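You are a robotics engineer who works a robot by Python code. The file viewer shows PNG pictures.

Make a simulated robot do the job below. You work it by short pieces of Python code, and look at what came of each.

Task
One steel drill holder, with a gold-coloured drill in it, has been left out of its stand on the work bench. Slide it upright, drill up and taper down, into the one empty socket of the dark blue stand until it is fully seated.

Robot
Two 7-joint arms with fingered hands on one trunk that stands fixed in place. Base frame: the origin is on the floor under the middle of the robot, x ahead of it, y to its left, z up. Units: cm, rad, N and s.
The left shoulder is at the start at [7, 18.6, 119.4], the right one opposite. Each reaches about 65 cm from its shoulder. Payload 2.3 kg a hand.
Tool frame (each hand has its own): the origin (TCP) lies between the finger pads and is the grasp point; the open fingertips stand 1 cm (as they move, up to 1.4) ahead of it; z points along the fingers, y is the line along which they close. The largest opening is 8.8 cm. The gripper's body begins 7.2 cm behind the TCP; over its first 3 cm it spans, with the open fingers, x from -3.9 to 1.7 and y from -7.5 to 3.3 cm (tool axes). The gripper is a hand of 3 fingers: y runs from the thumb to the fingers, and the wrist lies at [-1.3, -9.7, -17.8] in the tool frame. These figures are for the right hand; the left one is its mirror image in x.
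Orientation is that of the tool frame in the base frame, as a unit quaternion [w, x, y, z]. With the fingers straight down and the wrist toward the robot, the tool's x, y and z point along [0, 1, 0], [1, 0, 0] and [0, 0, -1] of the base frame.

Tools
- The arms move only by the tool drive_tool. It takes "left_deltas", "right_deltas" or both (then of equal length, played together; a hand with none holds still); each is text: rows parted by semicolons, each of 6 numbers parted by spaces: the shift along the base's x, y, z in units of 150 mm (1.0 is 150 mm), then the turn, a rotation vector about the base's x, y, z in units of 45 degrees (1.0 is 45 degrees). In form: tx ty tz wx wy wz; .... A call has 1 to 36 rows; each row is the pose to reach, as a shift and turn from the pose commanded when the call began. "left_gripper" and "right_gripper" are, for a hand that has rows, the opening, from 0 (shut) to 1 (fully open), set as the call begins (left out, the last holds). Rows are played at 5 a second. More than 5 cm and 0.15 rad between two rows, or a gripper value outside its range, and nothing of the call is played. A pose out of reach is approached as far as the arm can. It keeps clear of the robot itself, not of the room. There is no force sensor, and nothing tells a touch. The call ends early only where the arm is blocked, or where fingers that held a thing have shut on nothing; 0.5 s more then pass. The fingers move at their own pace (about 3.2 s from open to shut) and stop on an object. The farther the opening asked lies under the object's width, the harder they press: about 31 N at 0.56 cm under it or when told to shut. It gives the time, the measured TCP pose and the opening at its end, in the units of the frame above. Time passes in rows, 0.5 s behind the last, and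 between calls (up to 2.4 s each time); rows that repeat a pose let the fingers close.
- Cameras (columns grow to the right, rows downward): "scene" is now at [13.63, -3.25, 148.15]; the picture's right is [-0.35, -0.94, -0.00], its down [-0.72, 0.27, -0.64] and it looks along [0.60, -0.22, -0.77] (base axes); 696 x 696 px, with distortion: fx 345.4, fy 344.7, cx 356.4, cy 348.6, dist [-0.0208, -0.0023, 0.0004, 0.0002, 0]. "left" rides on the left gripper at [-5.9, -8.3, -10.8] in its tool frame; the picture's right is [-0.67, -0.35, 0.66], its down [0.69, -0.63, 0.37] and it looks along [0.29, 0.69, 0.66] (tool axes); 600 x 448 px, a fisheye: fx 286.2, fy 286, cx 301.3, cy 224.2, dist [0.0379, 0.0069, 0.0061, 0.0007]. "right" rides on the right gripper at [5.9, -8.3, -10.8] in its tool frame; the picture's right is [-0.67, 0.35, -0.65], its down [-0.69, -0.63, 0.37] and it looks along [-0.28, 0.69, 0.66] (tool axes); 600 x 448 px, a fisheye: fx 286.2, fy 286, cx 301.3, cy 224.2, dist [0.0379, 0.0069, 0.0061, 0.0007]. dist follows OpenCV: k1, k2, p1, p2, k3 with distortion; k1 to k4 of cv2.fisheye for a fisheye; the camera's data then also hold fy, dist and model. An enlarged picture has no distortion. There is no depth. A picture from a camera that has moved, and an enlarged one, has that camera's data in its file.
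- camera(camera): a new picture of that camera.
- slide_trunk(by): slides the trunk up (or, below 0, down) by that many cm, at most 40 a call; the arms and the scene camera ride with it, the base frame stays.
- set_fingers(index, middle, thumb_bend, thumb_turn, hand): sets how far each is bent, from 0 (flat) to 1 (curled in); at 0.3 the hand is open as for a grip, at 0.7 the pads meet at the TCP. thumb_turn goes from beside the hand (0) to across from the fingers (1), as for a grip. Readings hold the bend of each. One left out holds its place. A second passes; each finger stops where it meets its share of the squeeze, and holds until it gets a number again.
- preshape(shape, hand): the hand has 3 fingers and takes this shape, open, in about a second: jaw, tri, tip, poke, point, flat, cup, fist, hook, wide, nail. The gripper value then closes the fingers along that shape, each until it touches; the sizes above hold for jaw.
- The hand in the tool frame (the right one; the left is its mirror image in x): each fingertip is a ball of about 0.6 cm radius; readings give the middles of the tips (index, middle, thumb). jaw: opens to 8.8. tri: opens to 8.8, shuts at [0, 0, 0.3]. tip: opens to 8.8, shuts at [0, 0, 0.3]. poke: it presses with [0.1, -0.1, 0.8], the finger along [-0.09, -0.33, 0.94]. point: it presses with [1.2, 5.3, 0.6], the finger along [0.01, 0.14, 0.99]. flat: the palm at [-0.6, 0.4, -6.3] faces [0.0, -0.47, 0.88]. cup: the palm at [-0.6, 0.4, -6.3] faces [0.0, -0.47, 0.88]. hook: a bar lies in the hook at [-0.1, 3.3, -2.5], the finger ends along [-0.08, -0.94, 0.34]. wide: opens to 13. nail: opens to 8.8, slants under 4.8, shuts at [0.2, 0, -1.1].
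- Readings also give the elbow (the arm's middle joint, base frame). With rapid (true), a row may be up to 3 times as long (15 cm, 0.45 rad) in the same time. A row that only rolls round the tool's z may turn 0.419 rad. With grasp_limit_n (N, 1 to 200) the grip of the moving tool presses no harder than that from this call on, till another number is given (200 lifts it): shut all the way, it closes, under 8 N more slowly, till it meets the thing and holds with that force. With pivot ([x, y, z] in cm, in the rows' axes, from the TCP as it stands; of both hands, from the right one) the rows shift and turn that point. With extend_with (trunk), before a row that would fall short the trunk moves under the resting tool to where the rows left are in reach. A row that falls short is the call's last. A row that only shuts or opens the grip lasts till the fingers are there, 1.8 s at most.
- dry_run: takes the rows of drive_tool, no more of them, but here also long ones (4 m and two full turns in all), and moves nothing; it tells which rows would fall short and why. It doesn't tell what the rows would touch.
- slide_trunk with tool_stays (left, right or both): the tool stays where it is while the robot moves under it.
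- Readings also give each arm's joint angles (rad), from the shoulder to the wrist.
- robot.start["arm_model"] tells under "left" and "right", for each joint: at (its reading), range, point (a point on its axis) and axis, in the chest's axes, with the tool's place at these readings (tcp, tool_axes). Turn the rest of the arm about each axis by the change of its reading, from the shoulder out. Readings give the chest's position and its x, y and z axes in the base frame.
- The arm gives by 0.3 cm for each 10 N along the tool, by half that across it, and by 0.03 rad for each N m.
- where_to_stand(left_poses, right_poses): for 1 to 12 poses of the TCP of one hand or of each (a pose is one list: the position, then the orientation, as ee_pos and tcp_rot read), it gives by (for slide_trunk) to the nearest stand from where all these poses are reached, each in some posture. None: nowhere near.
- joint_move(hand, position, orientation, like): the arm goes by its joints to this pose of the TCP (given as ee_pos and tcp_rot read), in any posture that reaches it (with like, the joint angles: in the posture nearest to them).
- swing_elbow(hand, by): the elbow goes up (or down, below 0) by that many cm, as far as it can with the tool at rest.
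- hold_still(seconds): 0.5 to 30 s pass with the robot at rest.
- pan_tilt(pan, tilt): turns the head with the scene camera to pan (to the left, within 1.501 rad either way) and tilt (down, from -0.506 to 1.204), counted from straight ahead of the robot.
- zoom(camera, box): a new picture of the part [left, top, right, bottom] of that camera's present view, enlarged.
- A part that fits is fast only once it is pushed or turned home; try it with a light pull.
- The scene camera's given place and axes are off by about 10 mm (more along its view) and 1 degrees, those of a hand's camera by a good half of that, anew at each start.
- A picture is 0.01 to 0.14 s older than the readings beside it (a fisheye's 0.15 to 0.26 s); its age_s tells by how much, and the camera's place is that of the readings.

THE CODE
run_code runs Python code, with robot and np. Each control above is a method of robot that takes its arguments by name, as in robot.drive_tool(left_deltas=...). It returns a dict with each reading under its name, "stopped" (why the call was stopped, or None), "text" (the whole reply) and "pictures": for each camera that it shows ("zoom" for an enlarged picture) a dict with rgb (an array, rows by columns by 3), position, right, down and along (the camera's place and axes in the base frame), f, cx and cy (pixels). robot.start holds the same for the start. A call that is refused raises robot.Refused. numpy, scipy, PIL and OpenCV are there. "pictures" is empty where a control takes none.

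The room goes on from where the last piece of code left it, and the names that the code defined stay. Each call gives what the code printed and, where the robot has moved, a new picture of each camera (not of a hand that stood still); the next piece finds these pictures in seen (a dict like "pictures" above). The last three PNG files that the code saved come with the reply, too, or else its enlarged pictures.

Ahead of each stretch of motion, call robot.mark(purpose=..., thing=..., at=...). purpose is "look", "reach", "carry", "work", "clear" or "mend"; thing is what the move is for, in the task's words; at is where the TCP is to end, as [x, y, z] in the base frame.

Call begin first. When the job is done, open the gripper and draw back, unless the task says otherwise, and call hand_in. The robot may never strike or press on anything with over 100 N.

Request:
begin()

```text
The code runs in /workdir/runs/start0.
clock: 0.0
left_ee_pos: [39.69, 8.55, 118.03]
left_tcp_rot: [-0.001, 0.707, 0.707, 0.0]
left_width: 8.75
left_shape: jaw
left_bend: [0.3, 0.3, 0.3, 0.97]
left_fingertips: [[-0.41, 4.87, 0.2], [0.94, 5.07, 0.3], [0.03, -5.03, 0.12]]
left_joint angles: [2.639, 0.504, 1.033, 1.909, 1.833, 1.159, -1.89]
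left_elbow: [18.25, 28.17, 137.03]
right_ee_pos: [36.69, -29.0, 123.33]
right_tcp_rot: [0.0, 0.707, 0.707, 0.0]
right_width: 8.76
right_shape: jaw
right_bend: [0.3, 0.3, 0.3, 0.97]
right_fingertips: [[0.52, 4.87, 0.22], [-0.86, 5.05, 0.3], [0.01, -5.01, 0.15]]
right_joint angles: [2.972, 1.136, 0.846, 1.773, -1.29, -1.494, 0.515]
right_elbow: [10.57, -38.47, 130.08]
trunk travel left (down, up): [-75.2, 8.8]
chest position: [0.42, -0.18, 119.41]
chest axes: [[1.0, -0.0002, -0.0036], [0.0002, 1.0, 0.0016], [0.0036, -0.0016, 1.0]]
head pan, tilt: [-0.356, 0.876]
at 0 s; pictures: scene, right, left
```

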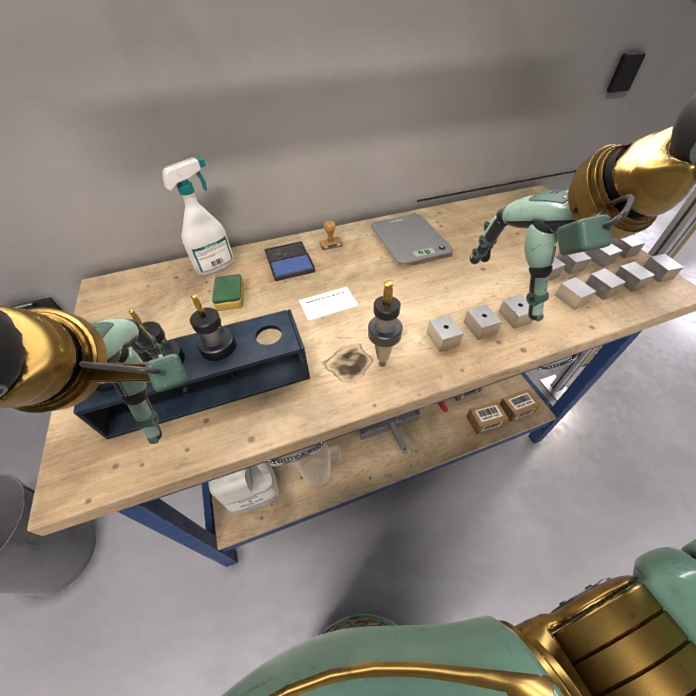

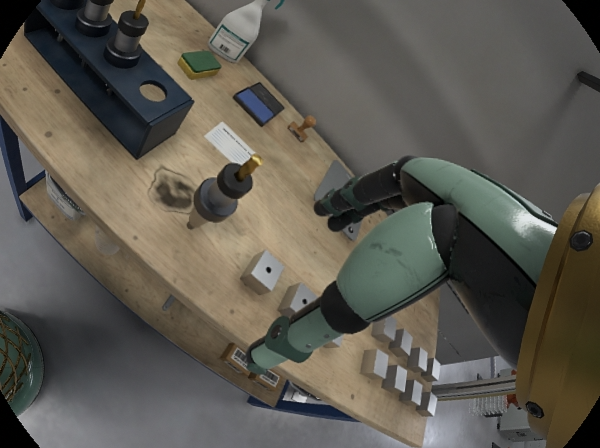

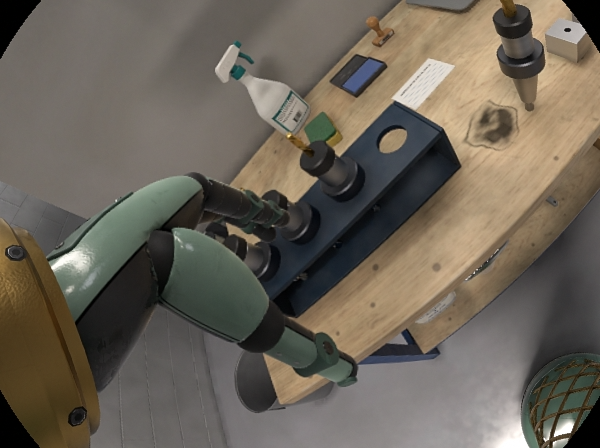

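```python
import numpy as np, cv2
from PIL import Image
print(robot.start.keys())
for k,v in robot.start['pictures'].items():
    print(k,{a:b for a,b in v.items() if a!='rgb'})
print(robot.start['arm_model'])
z1=robot.zoom(camera='scene',box=[325,265,445,385])['pictures']['zoom']
z2=robot.zoom(camera='scene',box=[180,275,320,415])['pictures']['zoom']
z3=robot.zoom(camera='right',box=[170,140,280,240])['pictures']['zoom']
for z in (z1,z2,z3): print({a:b for a,b in z.items() if a!='rgb'}, z['rgb'].shape)
```

```text
dict_keys(['stopped', 'text', 'clock', 'left_ee_pos', 'left_tcp_rot', 'left_width', 'left_shape', 'left_bend', 'left_fingertips', 'left_joint angles', 'left_elbow', 'right_ee_pos', 'right_tcp_rot', 'right_width', 'right_shape', 'right_bend', 'right_fingertips', 'right_joint angles', 'right_elbow', 'trunk travel left (down, up)', 'chest position', 'chest axes', 'head pan, tilt', 'pictures', 'arm_model'])
scene {'position': array([ 13.63,  -3.25, 148.15]), 'right': array([-3.488e-01, -9.372e-01, -3.000e-04]), 'down': array([-0.7223,  0.269 , -0.6372]), 'along': array([ 0.5972, -0.2221, -0.7707]), 'f': 345.4, 'cx': 356.4, 'cy': 348.6, 'fy': 344.7, 'dist': array([-0.0208, -0.0023,  0.0004,  0.0002,  0.    ]), 'model': 'radial', 'age_s': 0.038}
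right {'position': array([ 28.24, -23.28, 133.9 ]), 'right': array([ 0.3485, -0.6696,  0.6559]), 'down': array([-0.629 , -0.6859, -0.3659]), 'along': array([ 0.695 , -0.285 , -0.6601]), 'f': 286.2, 'cx': 301.3, 'cy': 224.2, 'fy': 286.0, 'dist': array([0.0379, 0.0069, 0.0061, 0.0007]), 'model': 'fisheye', 'age_s': 0.217}
left {'position': array([ 31.32,   2.64, 129.07]), 'right': array([-0.3493, -0.6698, -0.6552]), 'down': array([-0.6304,  0.6853, -0.3646]), 'along': array([ 0.6932,  0.2857, -0.6616]), 'f': 286.2, 'cx': 301.3, 'cy': 224.2, 'fy': 286.0, 'dist': array([0.0379, 0.0069, 0.0061, 0.0007]), 'model': 'fisheye', 'age_s': 0.214}
{'left': {'at': [2.63894, 0.50457, 1.03341, 1.90869, 1.83277, 1.1589, -1.89106], 'range': [[-1.15192, 2.96706], [-0.40143, 2.56563], [-2.56563, 2.56563], [0.03491, 2.51327], [-2.86234, 2.86234], [-2.00713, 2.00713], [-3.00197, 3.00197]], 'point': [[6.58, 13.41, -0.03], [6.58, 18.78, -0.03], [9.45, 22.11, 5.24], [17.65, 28.14, 17.81], [22.25, 22.74, 18.62], [29.04, 10.25, 16.61], [32.38, 10.24, 12.24]], 'axis': [[0.0, -1.0, 0.0016], [-0.878, 0.0008, 0.4786], [-0.419, -0.4846, -0.7679], [0.6359, 0.4471, -0.6291], [-0.4727, 0.8699, 0.1405], [0.754, 0.3168, 0.5755], [-0.6072, 0.0019, 0.7945]], 'slides': [False, False, False, False, False, False, False], 'tcp': [38.85, 8.93, -1.11], 'tool_axes': [[-0.0005, 1.0, -0.0028], [1.0, 0.0005, 0.0068], [0.0068, -0.0028, -1.0]]}, 'right': {'at': [2.97177, 1.13621, 0.84614, 1.77378, -1.2891, -1.49365, 0.51522], 'range': [[-1.15192, 2.96706], [-0.40143, 2.56563], [-2.56563, 2.56563], [0.03491, 2.51327], [-2.86234, 2.86234], [-2.00713, 2.00713], [-3.00197, 3.00197]], 'point': [[6.58, -13.03, 0.02], [6.58, -18.4, 0.02], [7.05, -24.63, 2.88], [9.93, -38.41, 10.85], [15.42, -36.99, 15.18], [26.0, -29.92, 21.85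], [29.34, -29.93, 17.48]], 'axis': [[0.0, -1.0, 0.0016], [0.9862, -0.0003, -0.1655], [0.0697, -0.9064, 0.4166], [-0.6389, 0.2802, 0.7165], [0.7364, 0.4923, 0.4641], [0.3915, -0.8695, 0.3011], [0.6068, -0.002, -0.7948]], 'slides': [False, False, False, False, False, False, False], 'tcp': [35.8, -28.69, 4.12], 'tool_axes': [[0.0002, 1.0, -0.0024], [1.0, -0.0002, 0.0063], [0.0063, -0.0024, -1.0]]}}
{'position': array([ 13.63,  -3.25, 148.15]), 'right': array([-3.488e-01, -9.372e-01, -3.000e-04]), 'down': array([-0.7223,  0.269 , -0.6372]), 'along': array([ 0.5972, -0.2221, -0.7707]), 'f': 1993.2, 'cx': 182.3, 'cy': 484.9, 'age_s': 0.038} (696, 696, 3)
{'position': array([ 13.63,  -3.25, 148.15]), 'right': array([-3.488e-01, -9.372e-01, -3.000e-04]), 'down': array([-0.7223,  0.269 , -0.6372]), 'along': array([ 0.5972, -0.2221, -0.7707]), 'f': 1701.6, 'cx': 875.1, 'cy': 366.2, 'age_s': 0.038} (696, 696, 3)
{'position': array([ 28.24, -23.28, 133.9 ]), 'right': array([ 0.3485, -0.6696,  0.6559]), 'down': array([-0.629 , -0.6859, -0.3659]), 'along': array([ 0.695 , -0.285 , -0.6601]), 'f': 1400.4, 'cx': 704.3, 'cy': 484.7, 'age_s': 0.217} (600, 600, 3)
at 0 s; pictures: 002_zoom.png, 003_zoom.png, 004_zoom.png
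```

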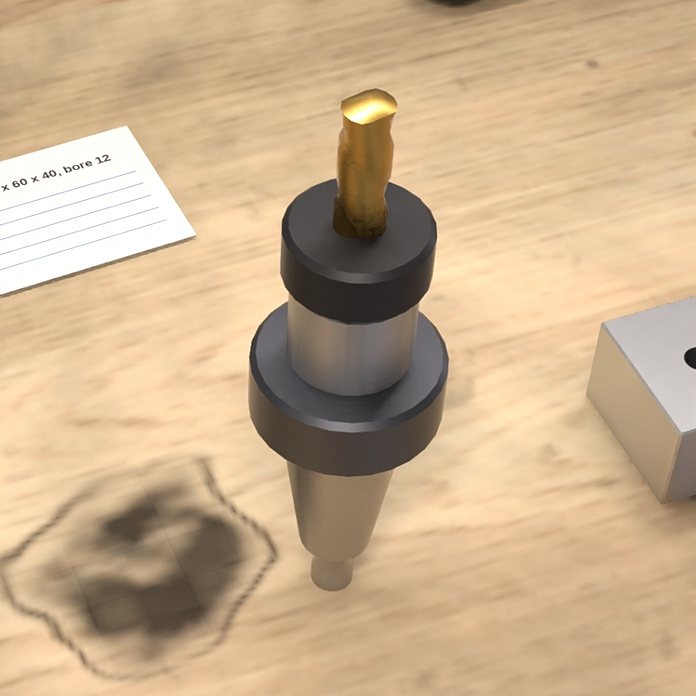

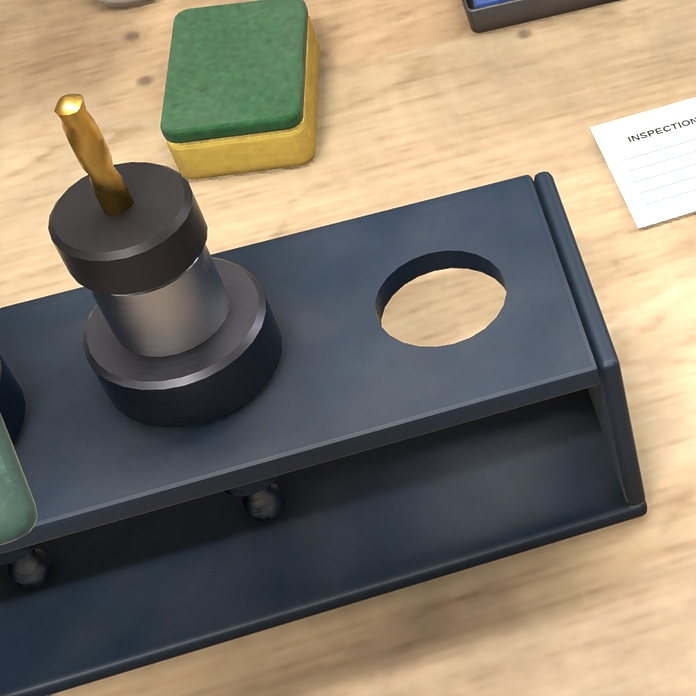

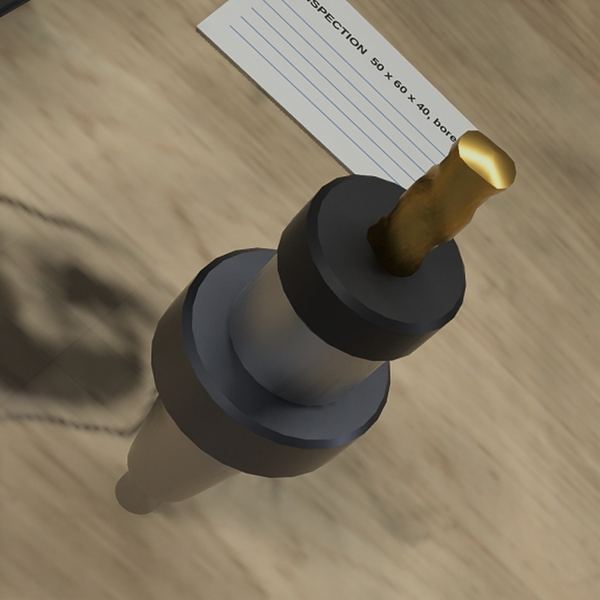

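```python
z4=robot.zoom(camera='left',box=[460,0,580,120])['pictures']['zoom']
z5=robot.zoom(camera='left',box=[290,80,470,260])['pictures']['zoom']
z6=robot.zoom(camera='right',box=[80,10,230,160])['pictures']['zoom']
for z in (z4,z5,z6): print({a:b for a,b in z.items() if a!='rgb'}, z['rgb'].shape)
```

```text
{'position': array([ 31.32,   2.64, 129.07]), 'right': array([-0.3493, -0.6698, -0.6552]), 'down': array([-0.6304,  0.6853, -0.3646]), 'along': array([ 0.6932,  0.2857, -0.6616]), 'f': 347.8, 'cx': -145.9, 'cy': 745.6, 'age_s': 0.214} (600, 600, 3)
{'position': array([ 31.32,   2.64, 129.07]), 'right': array([-0.3493, -0.6698, -0.6552]), 'down': array([-0.6304,  0.6853, -0.3646]), 'along': array([ 0.6932,  0.2857, -0.6616]), 'f': 789.1, 'cx': 33.6, 'cy': 486.5, 'age_s': 0.214} (600, 600, 3)
{'position': array([ 28.24, -23.28, 133.9 ]), 'right': array([ 0.3485, -0.6696,  0.6559]), 'down': array([-0.629 , -0.6859, -0.3659]), 'along': array([ 0.695 , -0.285 , -0.6601]), 'f': 657.0, 'cx': 769.2, 'cy': 748.8, 'age_s': 0.217} (600, 600, 3)
at 0 s; pictures: 005_zoom.png, 006_zoom.png, 007_zoom.png
```

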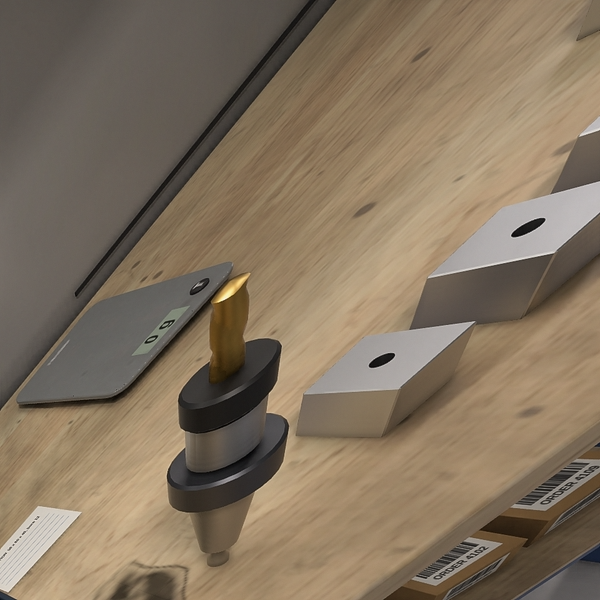

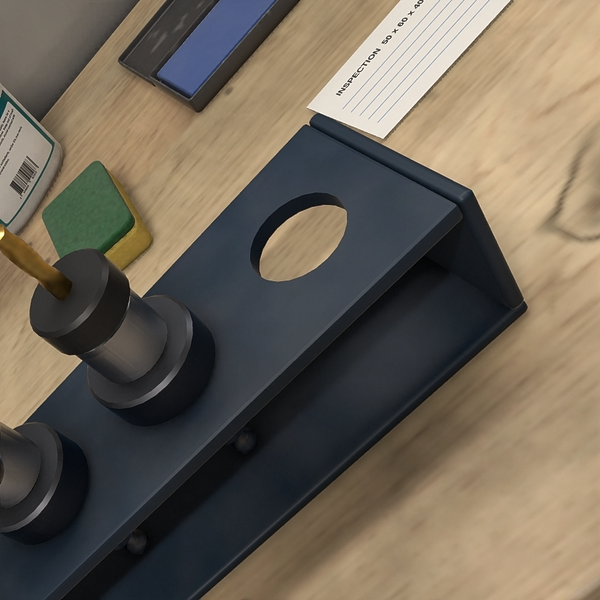

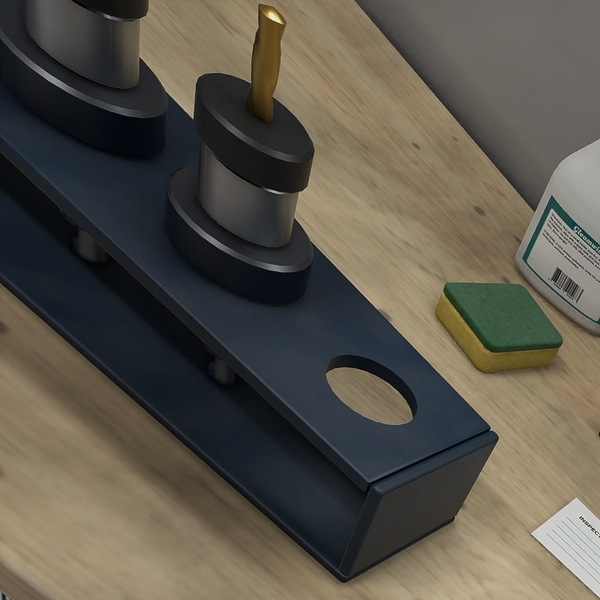

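```python
def ray(p,u,v):
    if 'dist' in p and p.get('dist') is not None:
        K=np.array([[p['f'],0,p['cx']],[0,p['fy'],p['cy']],[0,0,1]])
        pt=np.array([[[u,v]]],float)
        if p['model']=='fisheye': x,y=cv2.fisheye.undistortPoints(pt,K,np.array(p['dist']))[0,0]
        else: x,y=cv2.undistortPoints(pt,K,np.array(p['dist']))[0,0]
    else: x,y=(u-p['cx'])/p['f'],(v-p['cy'])/p['f']
    d=x*p['right']+y*p['down']+p['along']
    return np.array(p['position']),d/np.linalg.norm(d)
def tri(*obs):
    A=np.zeros((3,3));b=np.zeros(3);rs=[ray(*o) for o in obs]
    for o,d in rs:
        M=np.eye(3)-np.outer(d,d);A+=M;b+=M@o
    X=np.linalg.solve(A,b)
    return X.round(2),[round(float(np.linalg.norm(np.cross(X-o,d))),2) for o,d in rs]
def proj(p,X):
    X=np.atleast_2d(X)-p['position']
    c=np.stack([X@p['right'],X@p['down'],X@p['along']],1)
    if 'dist' in p and p.get('dist') is not None:
        K=np.array([[p['f'],0,p['cx']],[0,p['fy'],p['cy']],[0,0,1]])
        if p['model']=='fisheye': return cv2.fisheye.projectPoints(c[None],np.zeros(3),np.zeros(3),K,np.array(p['dist']))[0][0]
        return cv2.projectPoints(c,np.zeros(3),np.zeros(3),K,np.array(p['dist']))[0][:,0]
    return np.stack([c[:,0]/c[:,2]*p['f']+p['cx'],c[:,1]/c[:,2]*p['f']+p['cy']],1)
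print('drill tip',tri((z1,369,105),(z3,486,160),(z4,231,287)))
print('nut top',tri((z1,359,228),(z3,393,252),(z4,229,373)))
print('stud bottom',tri((z1,332,575),(z3,137,494),(z4,218,559)))
print('socket',tri((z2,441,298),(z5,299,237),(z6,372,390)))
print('stand top front right corner',tri((z2,597,371),(z5,459,208),(z6,367,478)))
print('stand top back right corner',tri((z2,530,176),(z5,306,125),(z6,490,427)))
print('stand bottom front right corner',tri((z2,646,513),(z5,526,308),(z6,344,582)))
print('neighbour drill',tri((z2,69,103),(z6,270,14)))
print('neighbour nut top',tri((z2,121,207),(z5,62,291),(z6,259,115)))
print('paper corner',tri((z2,638,227),(z5,384,138),(z3,196,27)))
print('paper corner2',tri((z2,591,127),(z5,307,107),(z6,531,533)))
```

```text
drill tip (array([ 53.94, -23.93, 111.38]), [0.38, 0.29, 0.08])
nut top (array([ 53.95, -24.  , 106.74]), [0.5, 0.45, 0.07])
stud bottom (array([ 54.1 , -24.16,  89.28]), [0.7, 0.48, 0.25])
socket (array([61.42, -3.19, 99.07]), [0.61, 0.3, 0.36])
stand top front right corner (array([55.74, -7.84, 99.22]), [0.66, 0.19, 0.55])
stand top back right corner (array([66.81, -7.92, 99.16]), [0.58, 0.23, 0.37])
stand bottom front right corner (array([56.16, -8.74, 88.99]), [0.72, 0.31, 0.49])
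neighbour drill (array([ 62.37,   6.73, 111.02]), [0.27, 0.27])
neighbour nut top (array([ 61.88,   6.24, 106.98]), [0.62, 0.38, 0.26])
paper corner (array([ 71.84, -12.84,  89.55]), [0.59, 0.24, 0.37])
paper corner2 (array([ 75.14, -12.  ,  91.11]), [1.28, 1.81, 3.09])
at 0 s; pictures: none, as the robot has not moved
```

```python
z7=robot.zoom(camera='scene',box=[455,175,615,335])['pictures']['zoom']
z8=robot.zoom(camera='right',box=[230,140,470,380])['pictures']['zoom']
z9=robot.zoom(camera='scene',box=[60,290,220,450])['pictures']['zoom']
from scipy.spatial.transform import Rotation as Rot
def Rq(q): return Rot.from_quat([q[1],q[2],q[3],q[0]])
s=robot.start
for h,zz in (('right',z7),('right',z8),('left',z9)):
    tips=Rq(s[h+'_tcp_rot']).apply(s[h+'_fingertips'])+s[h+'_ee_pos']
    print(h,proj(zz,tips).round(1))
```

```text
right [[ 70.7 365.5]
 [107.8 354.3]
 [310.5 586.2]]
right [[201.2 171.5]
 [230.2 200.2]
 [ 58.9 503.7]]
left [[478.9 258.2]
 [427.3 268.6]
 [466.7 573.5]]
at 0 s; pictures: 008_zoom.png, 009_zoom.png, 010_zoom.png
```

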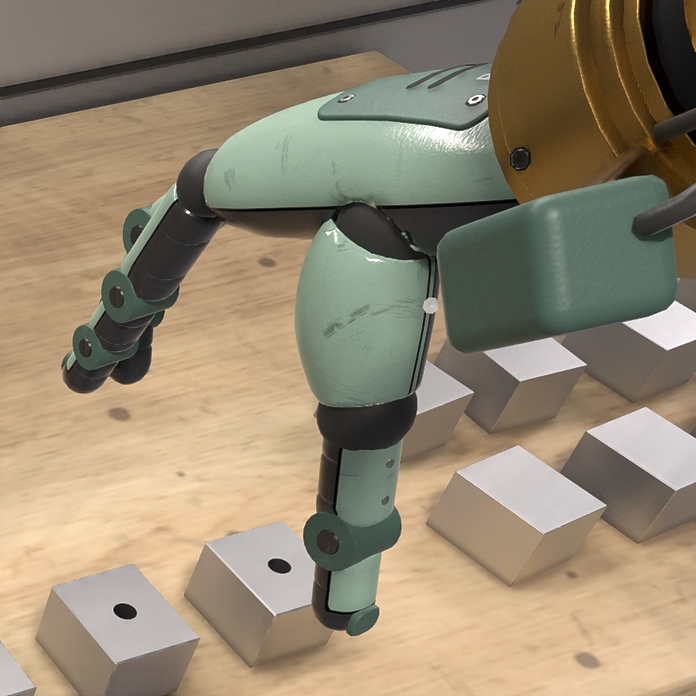

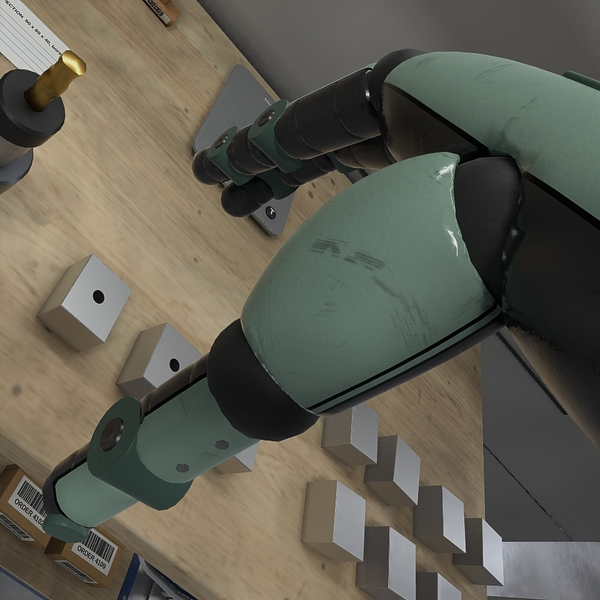

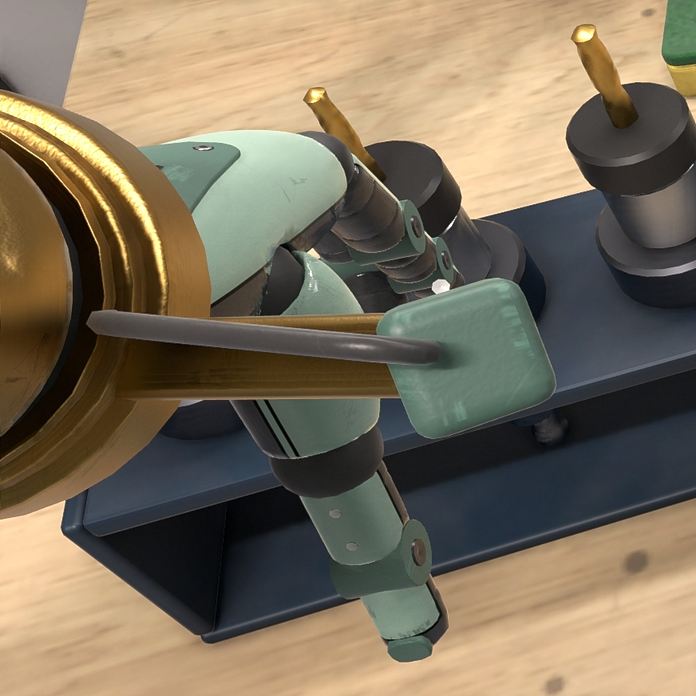

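```python
P0=robot.start['pictures']
def ortho(p,cx,cy,zp,half=6,res=0.05):
    n=int(2*half/res)
    g=(np.arange(n)-(n-1)/2)*res
    YY,XX=np.meshgrid(cy-g,cx-g)
    pts=np.stack([XX.ravel(),YY.ravel(),np.full(XX.size,zp)],1)
    uv=proj(p,pts).astype(np.float32).reshape(n,n,2)
    return cv2.remap(p['rgb'],uv[...,0],uv[...,1],cv2.INTER_LINEAR)
def zoom_at(cam,pic,pts,pad=5,minsz=60):
    uv=proj(pic,np.array(pts,float));lo=uv.min(0)-pad;hi=uv.max(0)+pad
    c=(lo+hi)/2;h=max((hi-lo).max(),minsz)/2
    H,W=pic['rgb'].shape[:2]
    h=min(h,H/2)
    c=np.clip(c,[h,h],[W-h,H-h])
    return robot.zoom(camera=cam,box=[int(c[0]-h),int(c[1]-h),int(c[0]+h),int(c[1]+h)])['pictures']['zoom']
spots=[(56,-16.5),(74,-19),(50,-3),(66,-32),(49,-33),(50,10),(84,-14)]
ZZ={}
rows=[]
for sx,sy in spots:
    r=[]
    for cam in ('scene','right','left'):
        z=zoom_at(cam,P0[cam],[(sx+a,sy+b,89.3) for a in(-6,6) for b in(-6,6)])
        ZZ[(sx,sy,cam)]=z
        r.append(ortho(z,sx,sy,89.3))
    rows.append(np.vstack(r))
Image.fromarray(np.hstack(rows)).save('ortho.png')
```

```text
at 0 s; pictures: ortho.png
```

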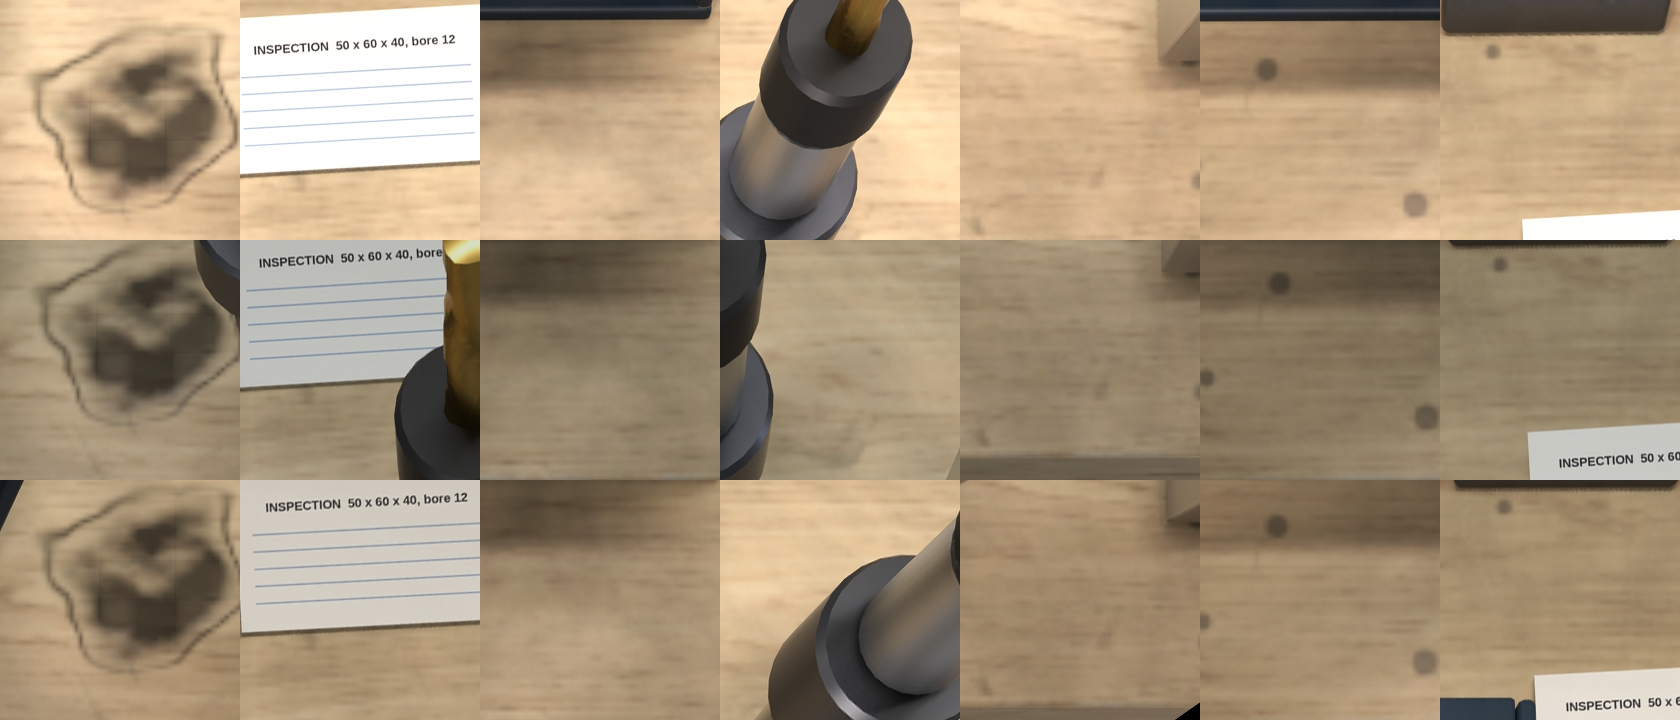

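```python
from scipy.optimize import least_squares
def gray(a):
    g=cv2.cvtColor(a,cv2.COLOR_RGB2GRAY).astype(np.float32);return cv2.GaussianBlur(g,(0,0),1.0)
def o2w(sx,sy,c,r,zp=89.3): return np.array([sx-(r-119.5)*.05,sy-(c-119.5)*.05,zp])
def match(T,I):
    m=cv2.matchTemplate(I,T,cv2.TM_CCOEFF_NORMED);_,mv,_,(c,r)=cv2.minMaxLoc(m)
    dc=dr=0
    if 0<c<m.shape[1]-1 and 0<r<m.shape[0]-1:
        dc=.5*(m[r,c-1]-m[r,c+1])/(m[r,c-1]-2*m[r,c]+m[r,c+1]);dr=.5*(m[r-1,c]-m[r+1,c])/(m[r-1,c]-2*m[r,c]+m[r+1,c])
    return c+dc+(T.shape[1]-1)/2,r+dr+(T.shape[0]-1)/2,mv
OBS=[] # (point name, camera name, pic, u, v, sigma_rad)
for nm,sp,c,r,h in [('b1',(56,-16.5),45,90,30),('b2',(56,-16.5),110,150,35),('b3',(56,-16.5),145,80,30),('p1',(74,-19),45,55,18),('b4',(50,10),67,69,22),('b5',(50,10),212,204,14),('b6',(84,-14),53,52,13),('p2',(84,-14),85,220,15)]:
    ims={cam:gray(ortho(ZZ[sp+(cam,)],*sp,89.3)) for cam in('scene','right','left')}
    T=ims['scene'][r-h:r+h+1,c-h:c+h+1]
    out=[]
    for cam in ims:
        I=ims[cam];r0=max(0,r-h-50);c0=max(0,c-h-25)
        cc,rr,mv=match(T,I[r0:r+h+20,c0:c+h+30]);cc+=c0;rr+=r0
        uv=proj(ZZ[sp+(cam,)],o2w(*sp,cc,rr))[0]
        out.append((round(cc,1),round(rr,1),round(mv,2)))
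        OBS.append((nm,cam,ZZ[sp+(cam,)],*uv,0.0007))
    print(nm,out)
def add(nm,sig,*o):
    for cam,p,u,v in o: OBS.append((nm,cam,p,u,v,sig))
add('tip',.0015,('scene',z1,369,105),('right',z3,486,160),('left',z4,231,287))
add('cfr',.0015,('scene',z2,597,371),('left',z5,459,208),('right',z6,367,478))
add('cbr',.0015,('scene',z2,530,176),('left',z5,306,125),('right',z6,490,427))
add('sock',.002,('scene',z2,441,298),('left',z5,299,237),('right',z6,372,390))
add('ntip',.002,('scene',z2,69,103),('right',z6,270,14))
tipsR=Rq(s['right_tcp_rot']).apply(s['right_fingertips'])+s['right_ee_pos']
tipsL=Rq(s['left_tcp_rot']).apply(s['left_fingertips'])+s['left_ee_pos']
za=robot.zoom(camera='left',box=[230,170,310,250])['pictures']['zoom']
zb=robot.zoom(camera='left',box=[295,325,375,405])['pictures']['zoom']
zc=robot.zoom(camera='right',box=[300,170,370,240])['pictures']['zoom']
print(proj(za,tipsL),proj(zb,tipsL),proj(zc,tipsR))
```

```text
b1 [(np.float32(45.0), np.float32(90.0), 1.0), (np.float32(52.2), np.float32(63.3), 1.0), (np.float32(55.2), np.float32(69.4), 1.0)]
b2 [(np.float32(110.0), np.float32(150.0), 1.0), (np.float32(116.7), np.float32(122.9), 1.0), (np.float32(120.0), np.float32(129.7), 1.0)]
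b3 [(np.float32(145.0), np.float32(80.0), 1.0), (np.float32(151.1), np.float32(53.0), 1.0), (np.float32(154.9), np.float32(59.8), 1.0)]
p1 [(np.float32(45.0), np.float32(55.0), 1.0), (np.float32(50.1), np.float32(27.7), 0.99), (np.float32(57.0), np.float32(32.3), 0.99)]
b4 [(np.float32(67.0), np.float32(69.0), 1.0), (np.float32(79.8), np.float32(42.4), 0.99), (np.float32(77.1), np.float32(45.8), 1.0)]
b5 [(np.float32(212.0), np.float32(204.0), 1.0), (np.float32(223.3), np.float32(176.7), 0.99), (np.float32(221.7), np.float32(181.6), 0.99)]
b6 [(np.float32(53.0), np.float32(52.0), 1.0), (np.float32(60.3), np.float32(25.0), 1.0), (np.float32(64.5), np.float32(27.3), 0.99)]
p2 [(np.float32(85.0), np.float32(220.0), 1.0), (np.float32(90.3), np.float32(193.0), 1.0), (np.float32(97.4), np.float32(196.0), 0.99)]
[[ 427.541854    352.93053762]
 [ 329.75681563  447.52456858]
 [ 931.81702551 1513.54208383]] [[  -7.86837242 -639.91264421]
 [ -84.26673765 -566.00737766]
 [ 386.11622246  266.86027597]] [[ 159.46765363  346.59341156]
 [ 268.84920627  454.6852553 ]
 [-376.99609333 1599.71599124]]
at 0 s; pictures: 032_zoom.png, 033_zoom.png, 034_zoom.png
```

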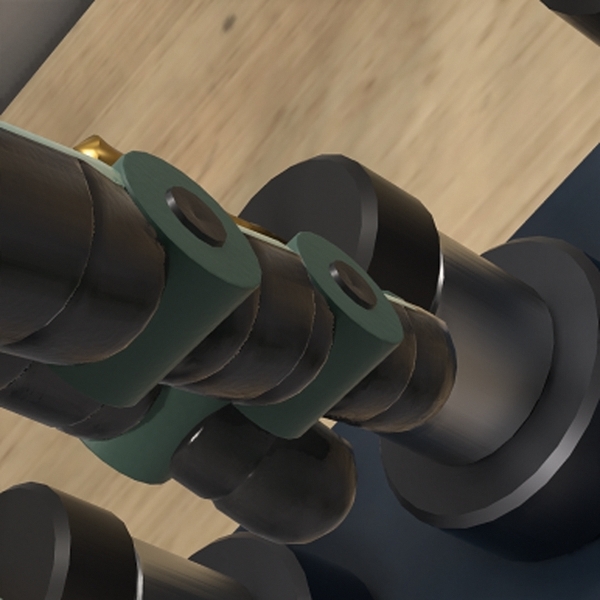

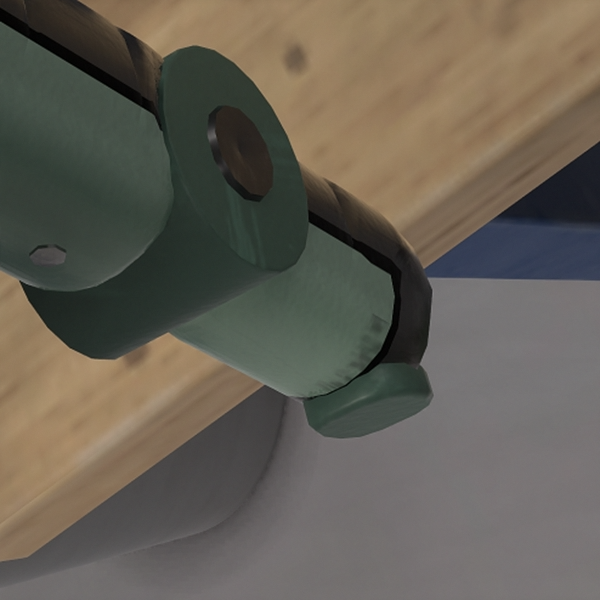

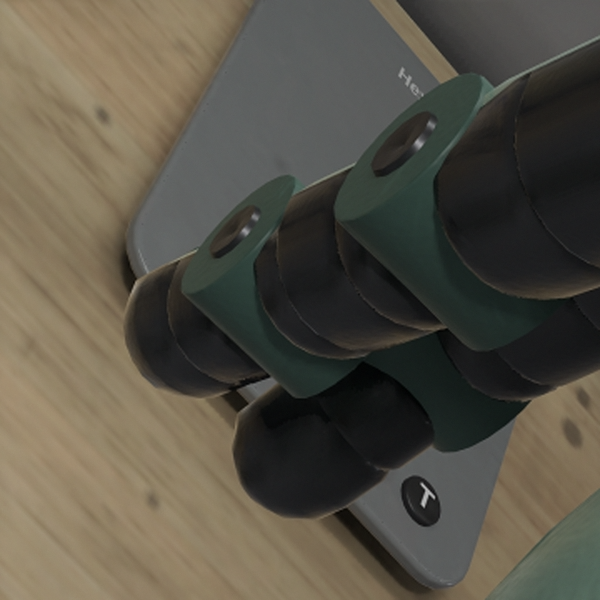

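```python
KN=[('right',zc,193,330,tipsR[0],.15),('right',zc,301,452,tipsR[1],.15),('right',z8,76,497,tipsR[2],.2),
    ('left',za,396,370,tipsL[0],.15),('left',za,297,484,tipsL[1],.15),('left',zb,345,305,tipsL[2],.2),
    ('scene',z7,85,372,tipsR[0],.2),('scene',z7,130,364,tipsR[1],.2),('scene',z7,343,600,tipsR[2],.25),('scene',z9,414,617,tipsL[2],.25)]
KN=[k+(np.array([0,0,-1.]),) for k in KN]
CAMS=['scene','right','left']
def corr(p,e):
    M=np.stack([p['right'],p['down'],p['along']],1)
    M2=M@Rot.from_rotvec(e[3:6]).as_matrix()
    q=dict(p);q['position']=p['position']+M@e[:3];q['right'],q['down'],q['along']=M2.T
    return q
def BA(verbose=True):
    names=sorted({o[0] for o in OBS})
    X0=np.array([tri(*[(o[2],o[3],o[4]) for o in OBS if o[0]==n])[0] for n in names])
    def res(x):
        E={c:x[6*i:6*i+6] for i,c in enumerate(CAMS)};zb_=x[18];off=x[19];X=dict(zip(names,x[20:].reshape(-1,3)))
        r=[]
        for n,c,p,u,v,sg in OBS:
            o,d=ray(corr(p,E[c]),u,v);w=X[n]-o;r+=list(np.cross(w/np.linalg.norm(w),d)/sg)
        for c,p,u,v,Xk,sg,ax in KN:
            o,d=ray(corr(p,E[c]),u,v);r+=list(np.cross(Xk+off*ax-o,d)/sg)
        for c in CAMS:
            k=1 if c=='scene' else .6
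            r+=list(E[c][:3]/(np.array([.6,.6,1.0])*k))+list(E[c][3:]/(0.011*k))
        for n in names:
            if n[0]=='b': r.append((X[n][2]-zb_)/.03)
        r.append((X['cfr'][2]-X['cbr'][2])/.05);r.append(off/.3)
        return np.array(r)
    sol=least_squares(res,np.r_[np.zeros(18),89.3,0,X0.ravel()],loss='soft_l1',f_scale=2)
    x=sol.x;sd=np.sqrt(np.diag(np.linalg.inv(sol.jac.T@sol.jac)))
    E={c:x[6*i:6*i+6] for i,c in enumerate(CAMS)}
    if verbose:
        print('cost',sol.cost,len(sol.fun),'bench',x[18].round(2),sd[18].round(2),'off',x[19].round(2))
        for c in CAMS: print(c,E[c].round(3))
        for n,X,S in zip(names,x[20:].reshape(-1,3),sd[20:].reshape(-1,3)): print(n,X.round(2),S.round(2))
    return E,dict(zip(names,x[20:].reshape(-1,3))),x[18]
E,XP,ZB=BA()
```

```text
cost 10.59566271924335 170 bench 90.33 0.55 off -0.11
scene [ 0.221 -0.514  1.7    0.006 -0.004  0.003]
right [-0.172  0.068 -0.223  0.001 -0.002  0.004]
left [ 0.198 -0.262  0.048 -0.001 -0.001 -0.002]
b1 [ 57.94 -13.1   90.33] [0.45 0.11 0.55]
b2 [ 55.01 -16.25  90.33] [0.42 0.12 0.55]
b3 [ 58.41 -17.94  90.33] [0.46 0.13 0.55]
b4 [53.18 11.59 90.32] [0.41 0.26 0.56]
b5 [46.58  4.54 90.32] [0.34 0.18 0.55]
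b6 [ 87.25 -11.07  90.32] [0.82 0.18 0.56]
cbr [ 66.16  -8.06 100.05] [0.51 0.12 0.45]
cfr [ 55.35  -7.99 100.06] [0.4  0.1  0.45]
ntip [ 60.83   5.53 112.4 ] [0.49 0.24 0.4 ]
p1 [ 77.06 -15.5   90.51] [0.7  0.16 0.58]
p2 [ 78.75 -12.59  90.55] [0.72 0.16 0.58]
sock [ 60.77  -3.49 100.07] [0.48 0.13 0.48]
tip [ 53.85 -23.8  111.65] [0.37 0.14 0.36]
at 0 s; pictures: none, as the robot has not moved
```

```python
c1=corr(z1,E['scene']);c3=corr(z3,E['right']);c4=corr(z4,E['left'])
print(tri((c1,359,228),(c3,393,252),(c4,229,373)),tri((c1,332,575),(c3,137,494),(c4,218,559)))
H=np.array([53.85,-23.8])
def rad(p,u,v,H):
    o,d=ray(p,u,v);n=np.array([-d[1],d[0]]);n/=np.linalg.norm(n);return (H-o[:2])@n
def zfront(p,u,v,r,H):
    o,d=ray(p,u,v);a=d[:2]@d[:2];w=o[:2]-H;b=2*w@d[:2];c=w@w-r*r
    t=(-b-np.sqrt(b*b-4*a*c))/(2*a);return (o+t*d)[2]
for n,a,b in [('nut',(281,245),(437,250)),('neck',(288,325),(418,330)),('flange',(249,375),(448,380)),('taper',(288,465),(393,470)),('taperlow',(301,535),(370,538)),('stud',(311,572),(353,574)),('drill',(338,160),(393,160))]:
    ra,rb=rad(c1,*a,H),rad(c1,*b,H);print(n,round(ra,2),round(rb,2),round(abs(ra-rb),2))
for n,uv,r in [('nut top',(355,276),2.15),('nut ch',(355,284),2.32),('nut bot',(353,323),2.32),('neck bot',(349,394),2.0),('fl ch',(346,432),3.15),('fl bot',(343,475),3.15),('taper bot',(333,562),1.25),('stud bot',(331,591),.75)]:
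    print(n,round(zfront(c1,*uv,r,H),2))
c2=corr(z2,E['scene'])
def onz(p,u,v,z):
    o,d=ray(p,u,v);return o+d*(z-o[2])/d[2]
def fitc(P):
    P=np.array(P)[:,:2];A=np.c_[2*P,np.ones(len(P))];x=np.linalg.lstsq(A,(P**2).sum(1),rcond=None)[0];return x[:2].round(2),np.sqrt(x[2]+x[:2]@x[:2]).round(2)
print(fitc([onz(c2,u,v,100.06) for u,v in [(375,308),(507,288),(450,251),(432,347),(400,267),(490,262),(485,328),(390,335)]]))
def Rtool(psi,th):
    psi,th=np.radians([psi,th]);z=np.array([np.cos(th)*np.cos(psi),np.cos(th)*np.sin(psi),-np.sin(th)]);y=np.array([np.sin(psi),-np.cos(psi),0]);return Rot.from_matrix(np.stack([np.cross(y,z),y,z],1))
def q_(R): x,y,z,w=R.as_quat();return [float(w),float(x),float(y),float(z)]
def rows_(p0,R0,poses):
    return '; '.join(' '.join('%.5f'%a for a in np.r_[(np.array(p)-p0)/15,(R*R0.inv()).as_rotvec()/(np.pi/4)]) for p,R in poses)
p0=np.array(s['right_ee_pos']);R0=Rq(s['right_tcp_rot'])
for psi in (30,45,60):
  for th in (10,25,40):
    R=Rtool(psi,th);a=R.apply([0,0,1]);G=np.r_[H,103.7]
    r=robot.dry_run(right_deltas=rows_(p0,R0,[(G-9*a,R),(G,R),(G+[0,0,13],R),([60.8,-3.5,116.7],R),([60.8,-3.5,104.3],R)]))
    print(psi,th,r['text'])
```

```text
(array([ 53.83, -23.84, 107.13]), [0.07, 0.09, 0.08]) (array([ 53.82, -23.87,  90.36]), [0.04, 0.03, 0.06])
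nut -2.29 2.32 4.61
neck -1.96 2.05 4.01
flange -3.12 3.17 6.29
taper -1.72 1.79 3.51
taperlow -1.14 1.27 2.41
stud -0.69 0.81 1.5
drill -0.78 0.77 1.55
nut top 107.2
nut ch 107.04
nut bot 105.46
neck bot 102.05
fl ch 101.59
fl bot 99.56
taper bot 92.66
stud bot 90.34
(array([60.86, -3.47]), np.float64(2.42))
30 10 right hand would fall short: row 1, 2, 3, 4, 5 (row 1: joint 1, 2, 5 at its end (1 is at the shoulder); short by 1.2 cm and 0.087 rad; another posture of the arm reaches the last pose; with extend_with the robot looks for a place from which the rows are in reach)
right fingertips at the last pose, as now bent (base frame): [[63.3, -7.6, 104.7], [63.3, -7.7, 103.3], [58.2, 0.9, 104.2]]
30 25 right hand would fall short: row 1, 2, 3 (row 1: joint 5 at its end (1 is at the shoulder); short by 1.7 cm and 0.14 rad; another posture of the arm reaches the last pose; with extend_with the robot looks for a place from which the rows are in reach)
right fingertips at the last pose, as now bent (base frame): [[63.4, -7.5, 104.6], [63.0, -7.8, 103.3], [58.2, 0.9, 104.2]]
30 40 every row is in reach
right fingertips at the last pose, as now bent (base frame): [[63.5, -7.5, 104.5], [62.8, -8.0, 103.3], [58.2, 0.9, 104.2]]
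45 10 right hand would fall short: row 2, 3, 4, 5 (row 2: joint 1 at its end (1 is at the shoulder); short by 8.7 cm and 0.0 rad; another posture of the arm reaches the last pose; with extend_with the robot looks for a place from which the rows are in reach)
right fingertips at the last pose, as now bent (base frame): [[64.3, -6.7, 104.7], [64.3, -6.9, 103.3], [57.2, 0.1, 104.2]]
45 25 right hand would fall short: row 5 (row 5: joint 5, 7 at its end (1 is at the shoulder); short by 1.2 cm and 0.017 rad; another posture of the arm reaches the last pose; with extend_with the robot looks for a place from which the rows are in reach)
right fingertips at the last pose, as now bent (base frame): [[64.4, -6.6, 104.6], [64.1, -7.1, 103.3], [57.2, 0.1, 104.2]]
45 40 every row is in reach
right fingertips at the last pose, as now bent (base frame): [[64.4, -6.6, 104.5], [63.9, -7.2, 103.3], [57.2, 0.1, 104.2]]
60 10 every row is in reach
right fingertips at the last pose, as now bent (base frame): [[65.0, -5.7, 104.7], [65.0, -5.8, 103.3], [56.4, -0.9, 104.2]]
60 25 every row is in reach
right fingertips at the last pose, as now bent (base frame): [[65.1, -5.6, 104.6], [64.9, -6.1, 103.3], [56.4, -0.9, 104.2]]
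60 40 every row is in reach
right fingertips at the last pose, as now bent (base frame): [[65.1, -5.5, 104.5], [64.8, -6.3, 103.3], [56.3, -0.9, 104.2]]
at 0 s; pictures: scene
```

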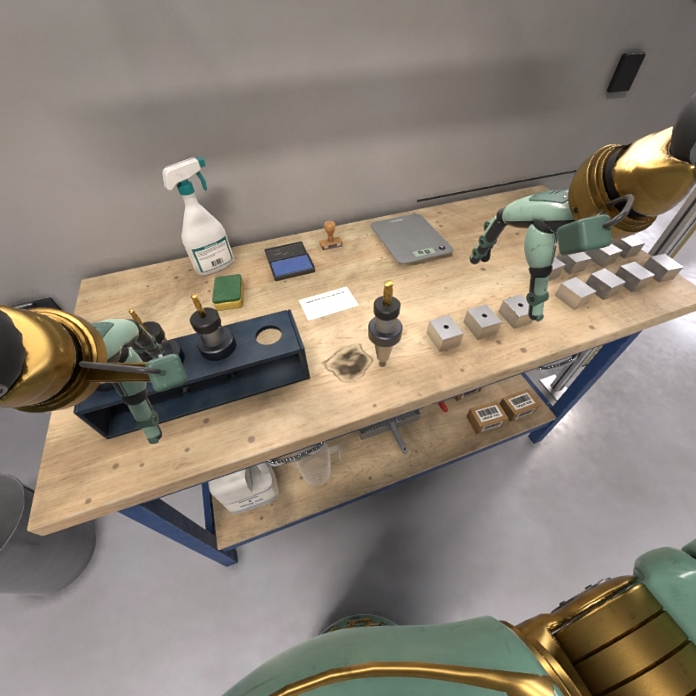

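```python
AM=robot.start['arm_model']['right'];at=np.array(AM['at']);rng=np.array(AM['range'])
def fk(q,st=s):
    R=np.eye(3);t=np.zeros(3);pts=[]
    for i in range(7):
        ax=np.array(AM['axis'][i]);ax/=np.linalg.norm(ax);p=np.array(AM['point'][i]);pts.append(R@p+t)
        Ri=Rot.from_rotvec(ax*(q[i]-at[i])).as_matrix();t=t+R@(p-Ri@p);R=R@Ri
    C=np.array(st['chest axes']).T;c=np.array(st['chest position'])
    return C@(R@AM['tcp']+t)+c,Rot.from_matrix(C@R@np.array(AM['tool_axes']).T),[C@p+c for p in pts]
def ik(p,R,q0):
    def f(q):
        a,b,_=fk(q);m=np.minimum(q-rng[:,0],rng[:,1]-q)
        return np.r_[(a-p),30*(b*R.inv()).as_rotvec(),0.3*(q-q0),0.3*np.maximum(0,.35-m)]
    so=least_squares(f,np.clip(q0,rng[:,0]+1e-3,rng[:,1]-1e-3),bounds=(rng[:,0],rng[:,1]));return so.x,np.linalg.norm(so.fun[:6])
from scipy.spatial.transform import Slerp
def line(pa,Ra,pb,Rb,n,ease=True):
    sl=Slerp([0,1],Rot.concatenate([Ra,Rb]));t=np.arange(1,n+1)/n
    if ease: t=.5*t+.5*(3*t**2-2*t**3)
    return [(np.array(pa)+(np.array(pb)-pa)*u,sl(min(u,1))) for u in t]
for psi,th in [(50,20),(55,20),(60,20),(55,30),(60,30),(65,25)]:
    R=Rtool(psi,th);a=R.apply([0,0,1]);G=np.r_[H,103.9]
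    q=at.copy();pp,RR=p0,R0;print(psi,th)
    for P in [G-7*a,G,G+[0,0,12],np.array([60.8,-3.5,116]),np.array([60.8,-3.5,104.3])]:
        for pi,Ri in line(pp,RR,P,R,6): q,e=ik(pi,Ri,q)
        pp,RR=P,R;print('  ',q.round(2),round(e,2),fk(q)[2][3].round(0),fk(q)[2][5].round(0))
```

```text
50 20
   [ 0.61  1.42  2.28  1.81 -2.86 -0.17  2.5 ] 0.13 [ 11. -41. 116.] [ 31. -36. 111.]
   [ 0.63  1.08  2.36  1.69 -2.76 -0.35  2.19] 0.0 [ 16. -38. 110.] [ 35. -31. 109.]
   [ 1.09  1.2   2.23  1.8  -2.28 -0.62  1.95] 0.0 [ 17. -39. 116.] [ 35. -31. 121.]
   [ 1.32  0.39  2.04  1.43 -2.8  -0.94  2.26] 0.0 [ 28. -25. 115.] [ 42. -10. 121.]
   [ 1.57  0.34  1.22  1.26 -2.86 -0.67  3.  ] 2.91 [ 29. -24. 119.] [ 44. -10. 112.]
55 20
   [ 2.05  1.35  0.63  1.69 -1.54  0.2   1.38] 0.03 [ 14. -41. 121.] [ 32. -38. 111.]
   [ 1.9   1.01  0.59  1.61 -1.02  0.43  1.07] 0.0 [ 20. -37. 122.] [ 36. -32. 109.]
   [ 2.48  0.98  0.35  1.72 -0.72  0.17  0.96] 0.0 [ 17. -37. 129.] [ 36. -32. 121.]
   [ 2.24  0.05  0.36  1.4  -0.    0.4   1.04] 0.0 [ 26. -19. 132.] [ 43. -12. 121.]
   [ 1.87  0.04  0.37  1.28 -0.15  0.63  1.07] 0.0 [ 29. -19. 124.] [ 43. -12. 109.]
60 20
   [ 1.28  1.38  1.57  1.54  0.01 -0.2  -0.33] 0.04 [ 13. -41. 117.] [ 34. -40. 111.]
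   [ 1.13  1.17  1.7   1.51  0.03 -0.01 -0.41] 0.0 [ 17. -39. 115.] [ 37. -34. 109.]
   [ 2.32  1.1   0.61  1.63  0.26 -0.04 -0.17] 0.0 [ 17. -38. 126.] [ 37. -34. 121.]
   [ 1.98  0.4   0.94  1.35  0.39  0.36 -0.01] 0.0 [ 28. -26. 127.] [ 44. -14. 121.]
   [ 1.51  0.42  1.19  1.23 -0.13  0.43  0.14] 0.0 [ 29. -26. 117.] [ 44. -14. 109.]
55 30
   [ 2.02  1.38  0.87  1.74 -2.   -0.16  1.73] 0.03 [ 13. -41. 121.] [ 33. -36. 115.]
   [ 1.41  1.18  1.45  1.65 -2.62 -0.27  2.28] 0.0 [ 18. -39. 117.] [ 37. -31. 112.]
   [ 1.9   1.2   1.33  1.69 -1.89 -0.52  1.73] 0.0 [ 17. -39. 122.] [ 37. -31. 124.]
   [ 1.77  0.42  1.44  1.31 -2.32 -0.74  2.31] 0.0 [ 28. -26. 123.] [ 44. -11. 124.]
   [ 1.45  0.41  1.44  1.27 -2.78 -0.64  2.59] 0.0 [ 29. -26. 117.] [ 44. -11. 112.]
60 30
   [ 1.92  1.35  0.97  1.61 -0.94 -0.18  0.64] 0.02 [ 14. -40. 121.] [ 34. -38. 115.]
   [ 1.88  1.07  0.79  1.56 -0.87  0.11  0.73] 0.0 [ 19. -38. 122.] [ 37. -33. 112.]
   [ 2.48  0.95  0.43  1.61 -0.69 -0.11  0.83] 0.0 [ 17. -37. 129.] [ 37. -33. 124.]
   [ 2.27  0.02  0.32  1.27 -0.21  0.11  1.15] 0.0 [ 26. -18. 132.] [ 44. -13. 124.]
   [ 1.95  0.    0.29  1.23 -0.24  0.39  1.12] 0.0 [ 29. -18. 126.] [ 44. -13. 112.]
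65 25
   [ 1.59  1.32  1.27  1.42 -0.21 -0.34 -0.12] 0.02 [ 15. -40. 119.] [ 35. -41. 113.]
   [ 1.42  1.15  1.38  1.44 -0.13 -0.13 -0.21] 0.0 [ 18. -38. 117.] [ 38. -35. 110.]
   [ 2.31  1.06  0.63  1.52 -0.21 -0.21  0.24] 0.0 [ 17. -38. 126.] [ 38. -35. 122.]
   [2.12 0.27 0.64 1.26 0.09 0.12 0.49] 0.0 [ 27. -23. 130.] [ 45. -15. 122.]
   [ 1.69  0.35  0.9   1.18 -0.24  0.29  0.46] 0.0 [ 29. -25. 120.] [ 45. -15. 111.]
at 0 s; pictures: none, as the robot has not moved
```

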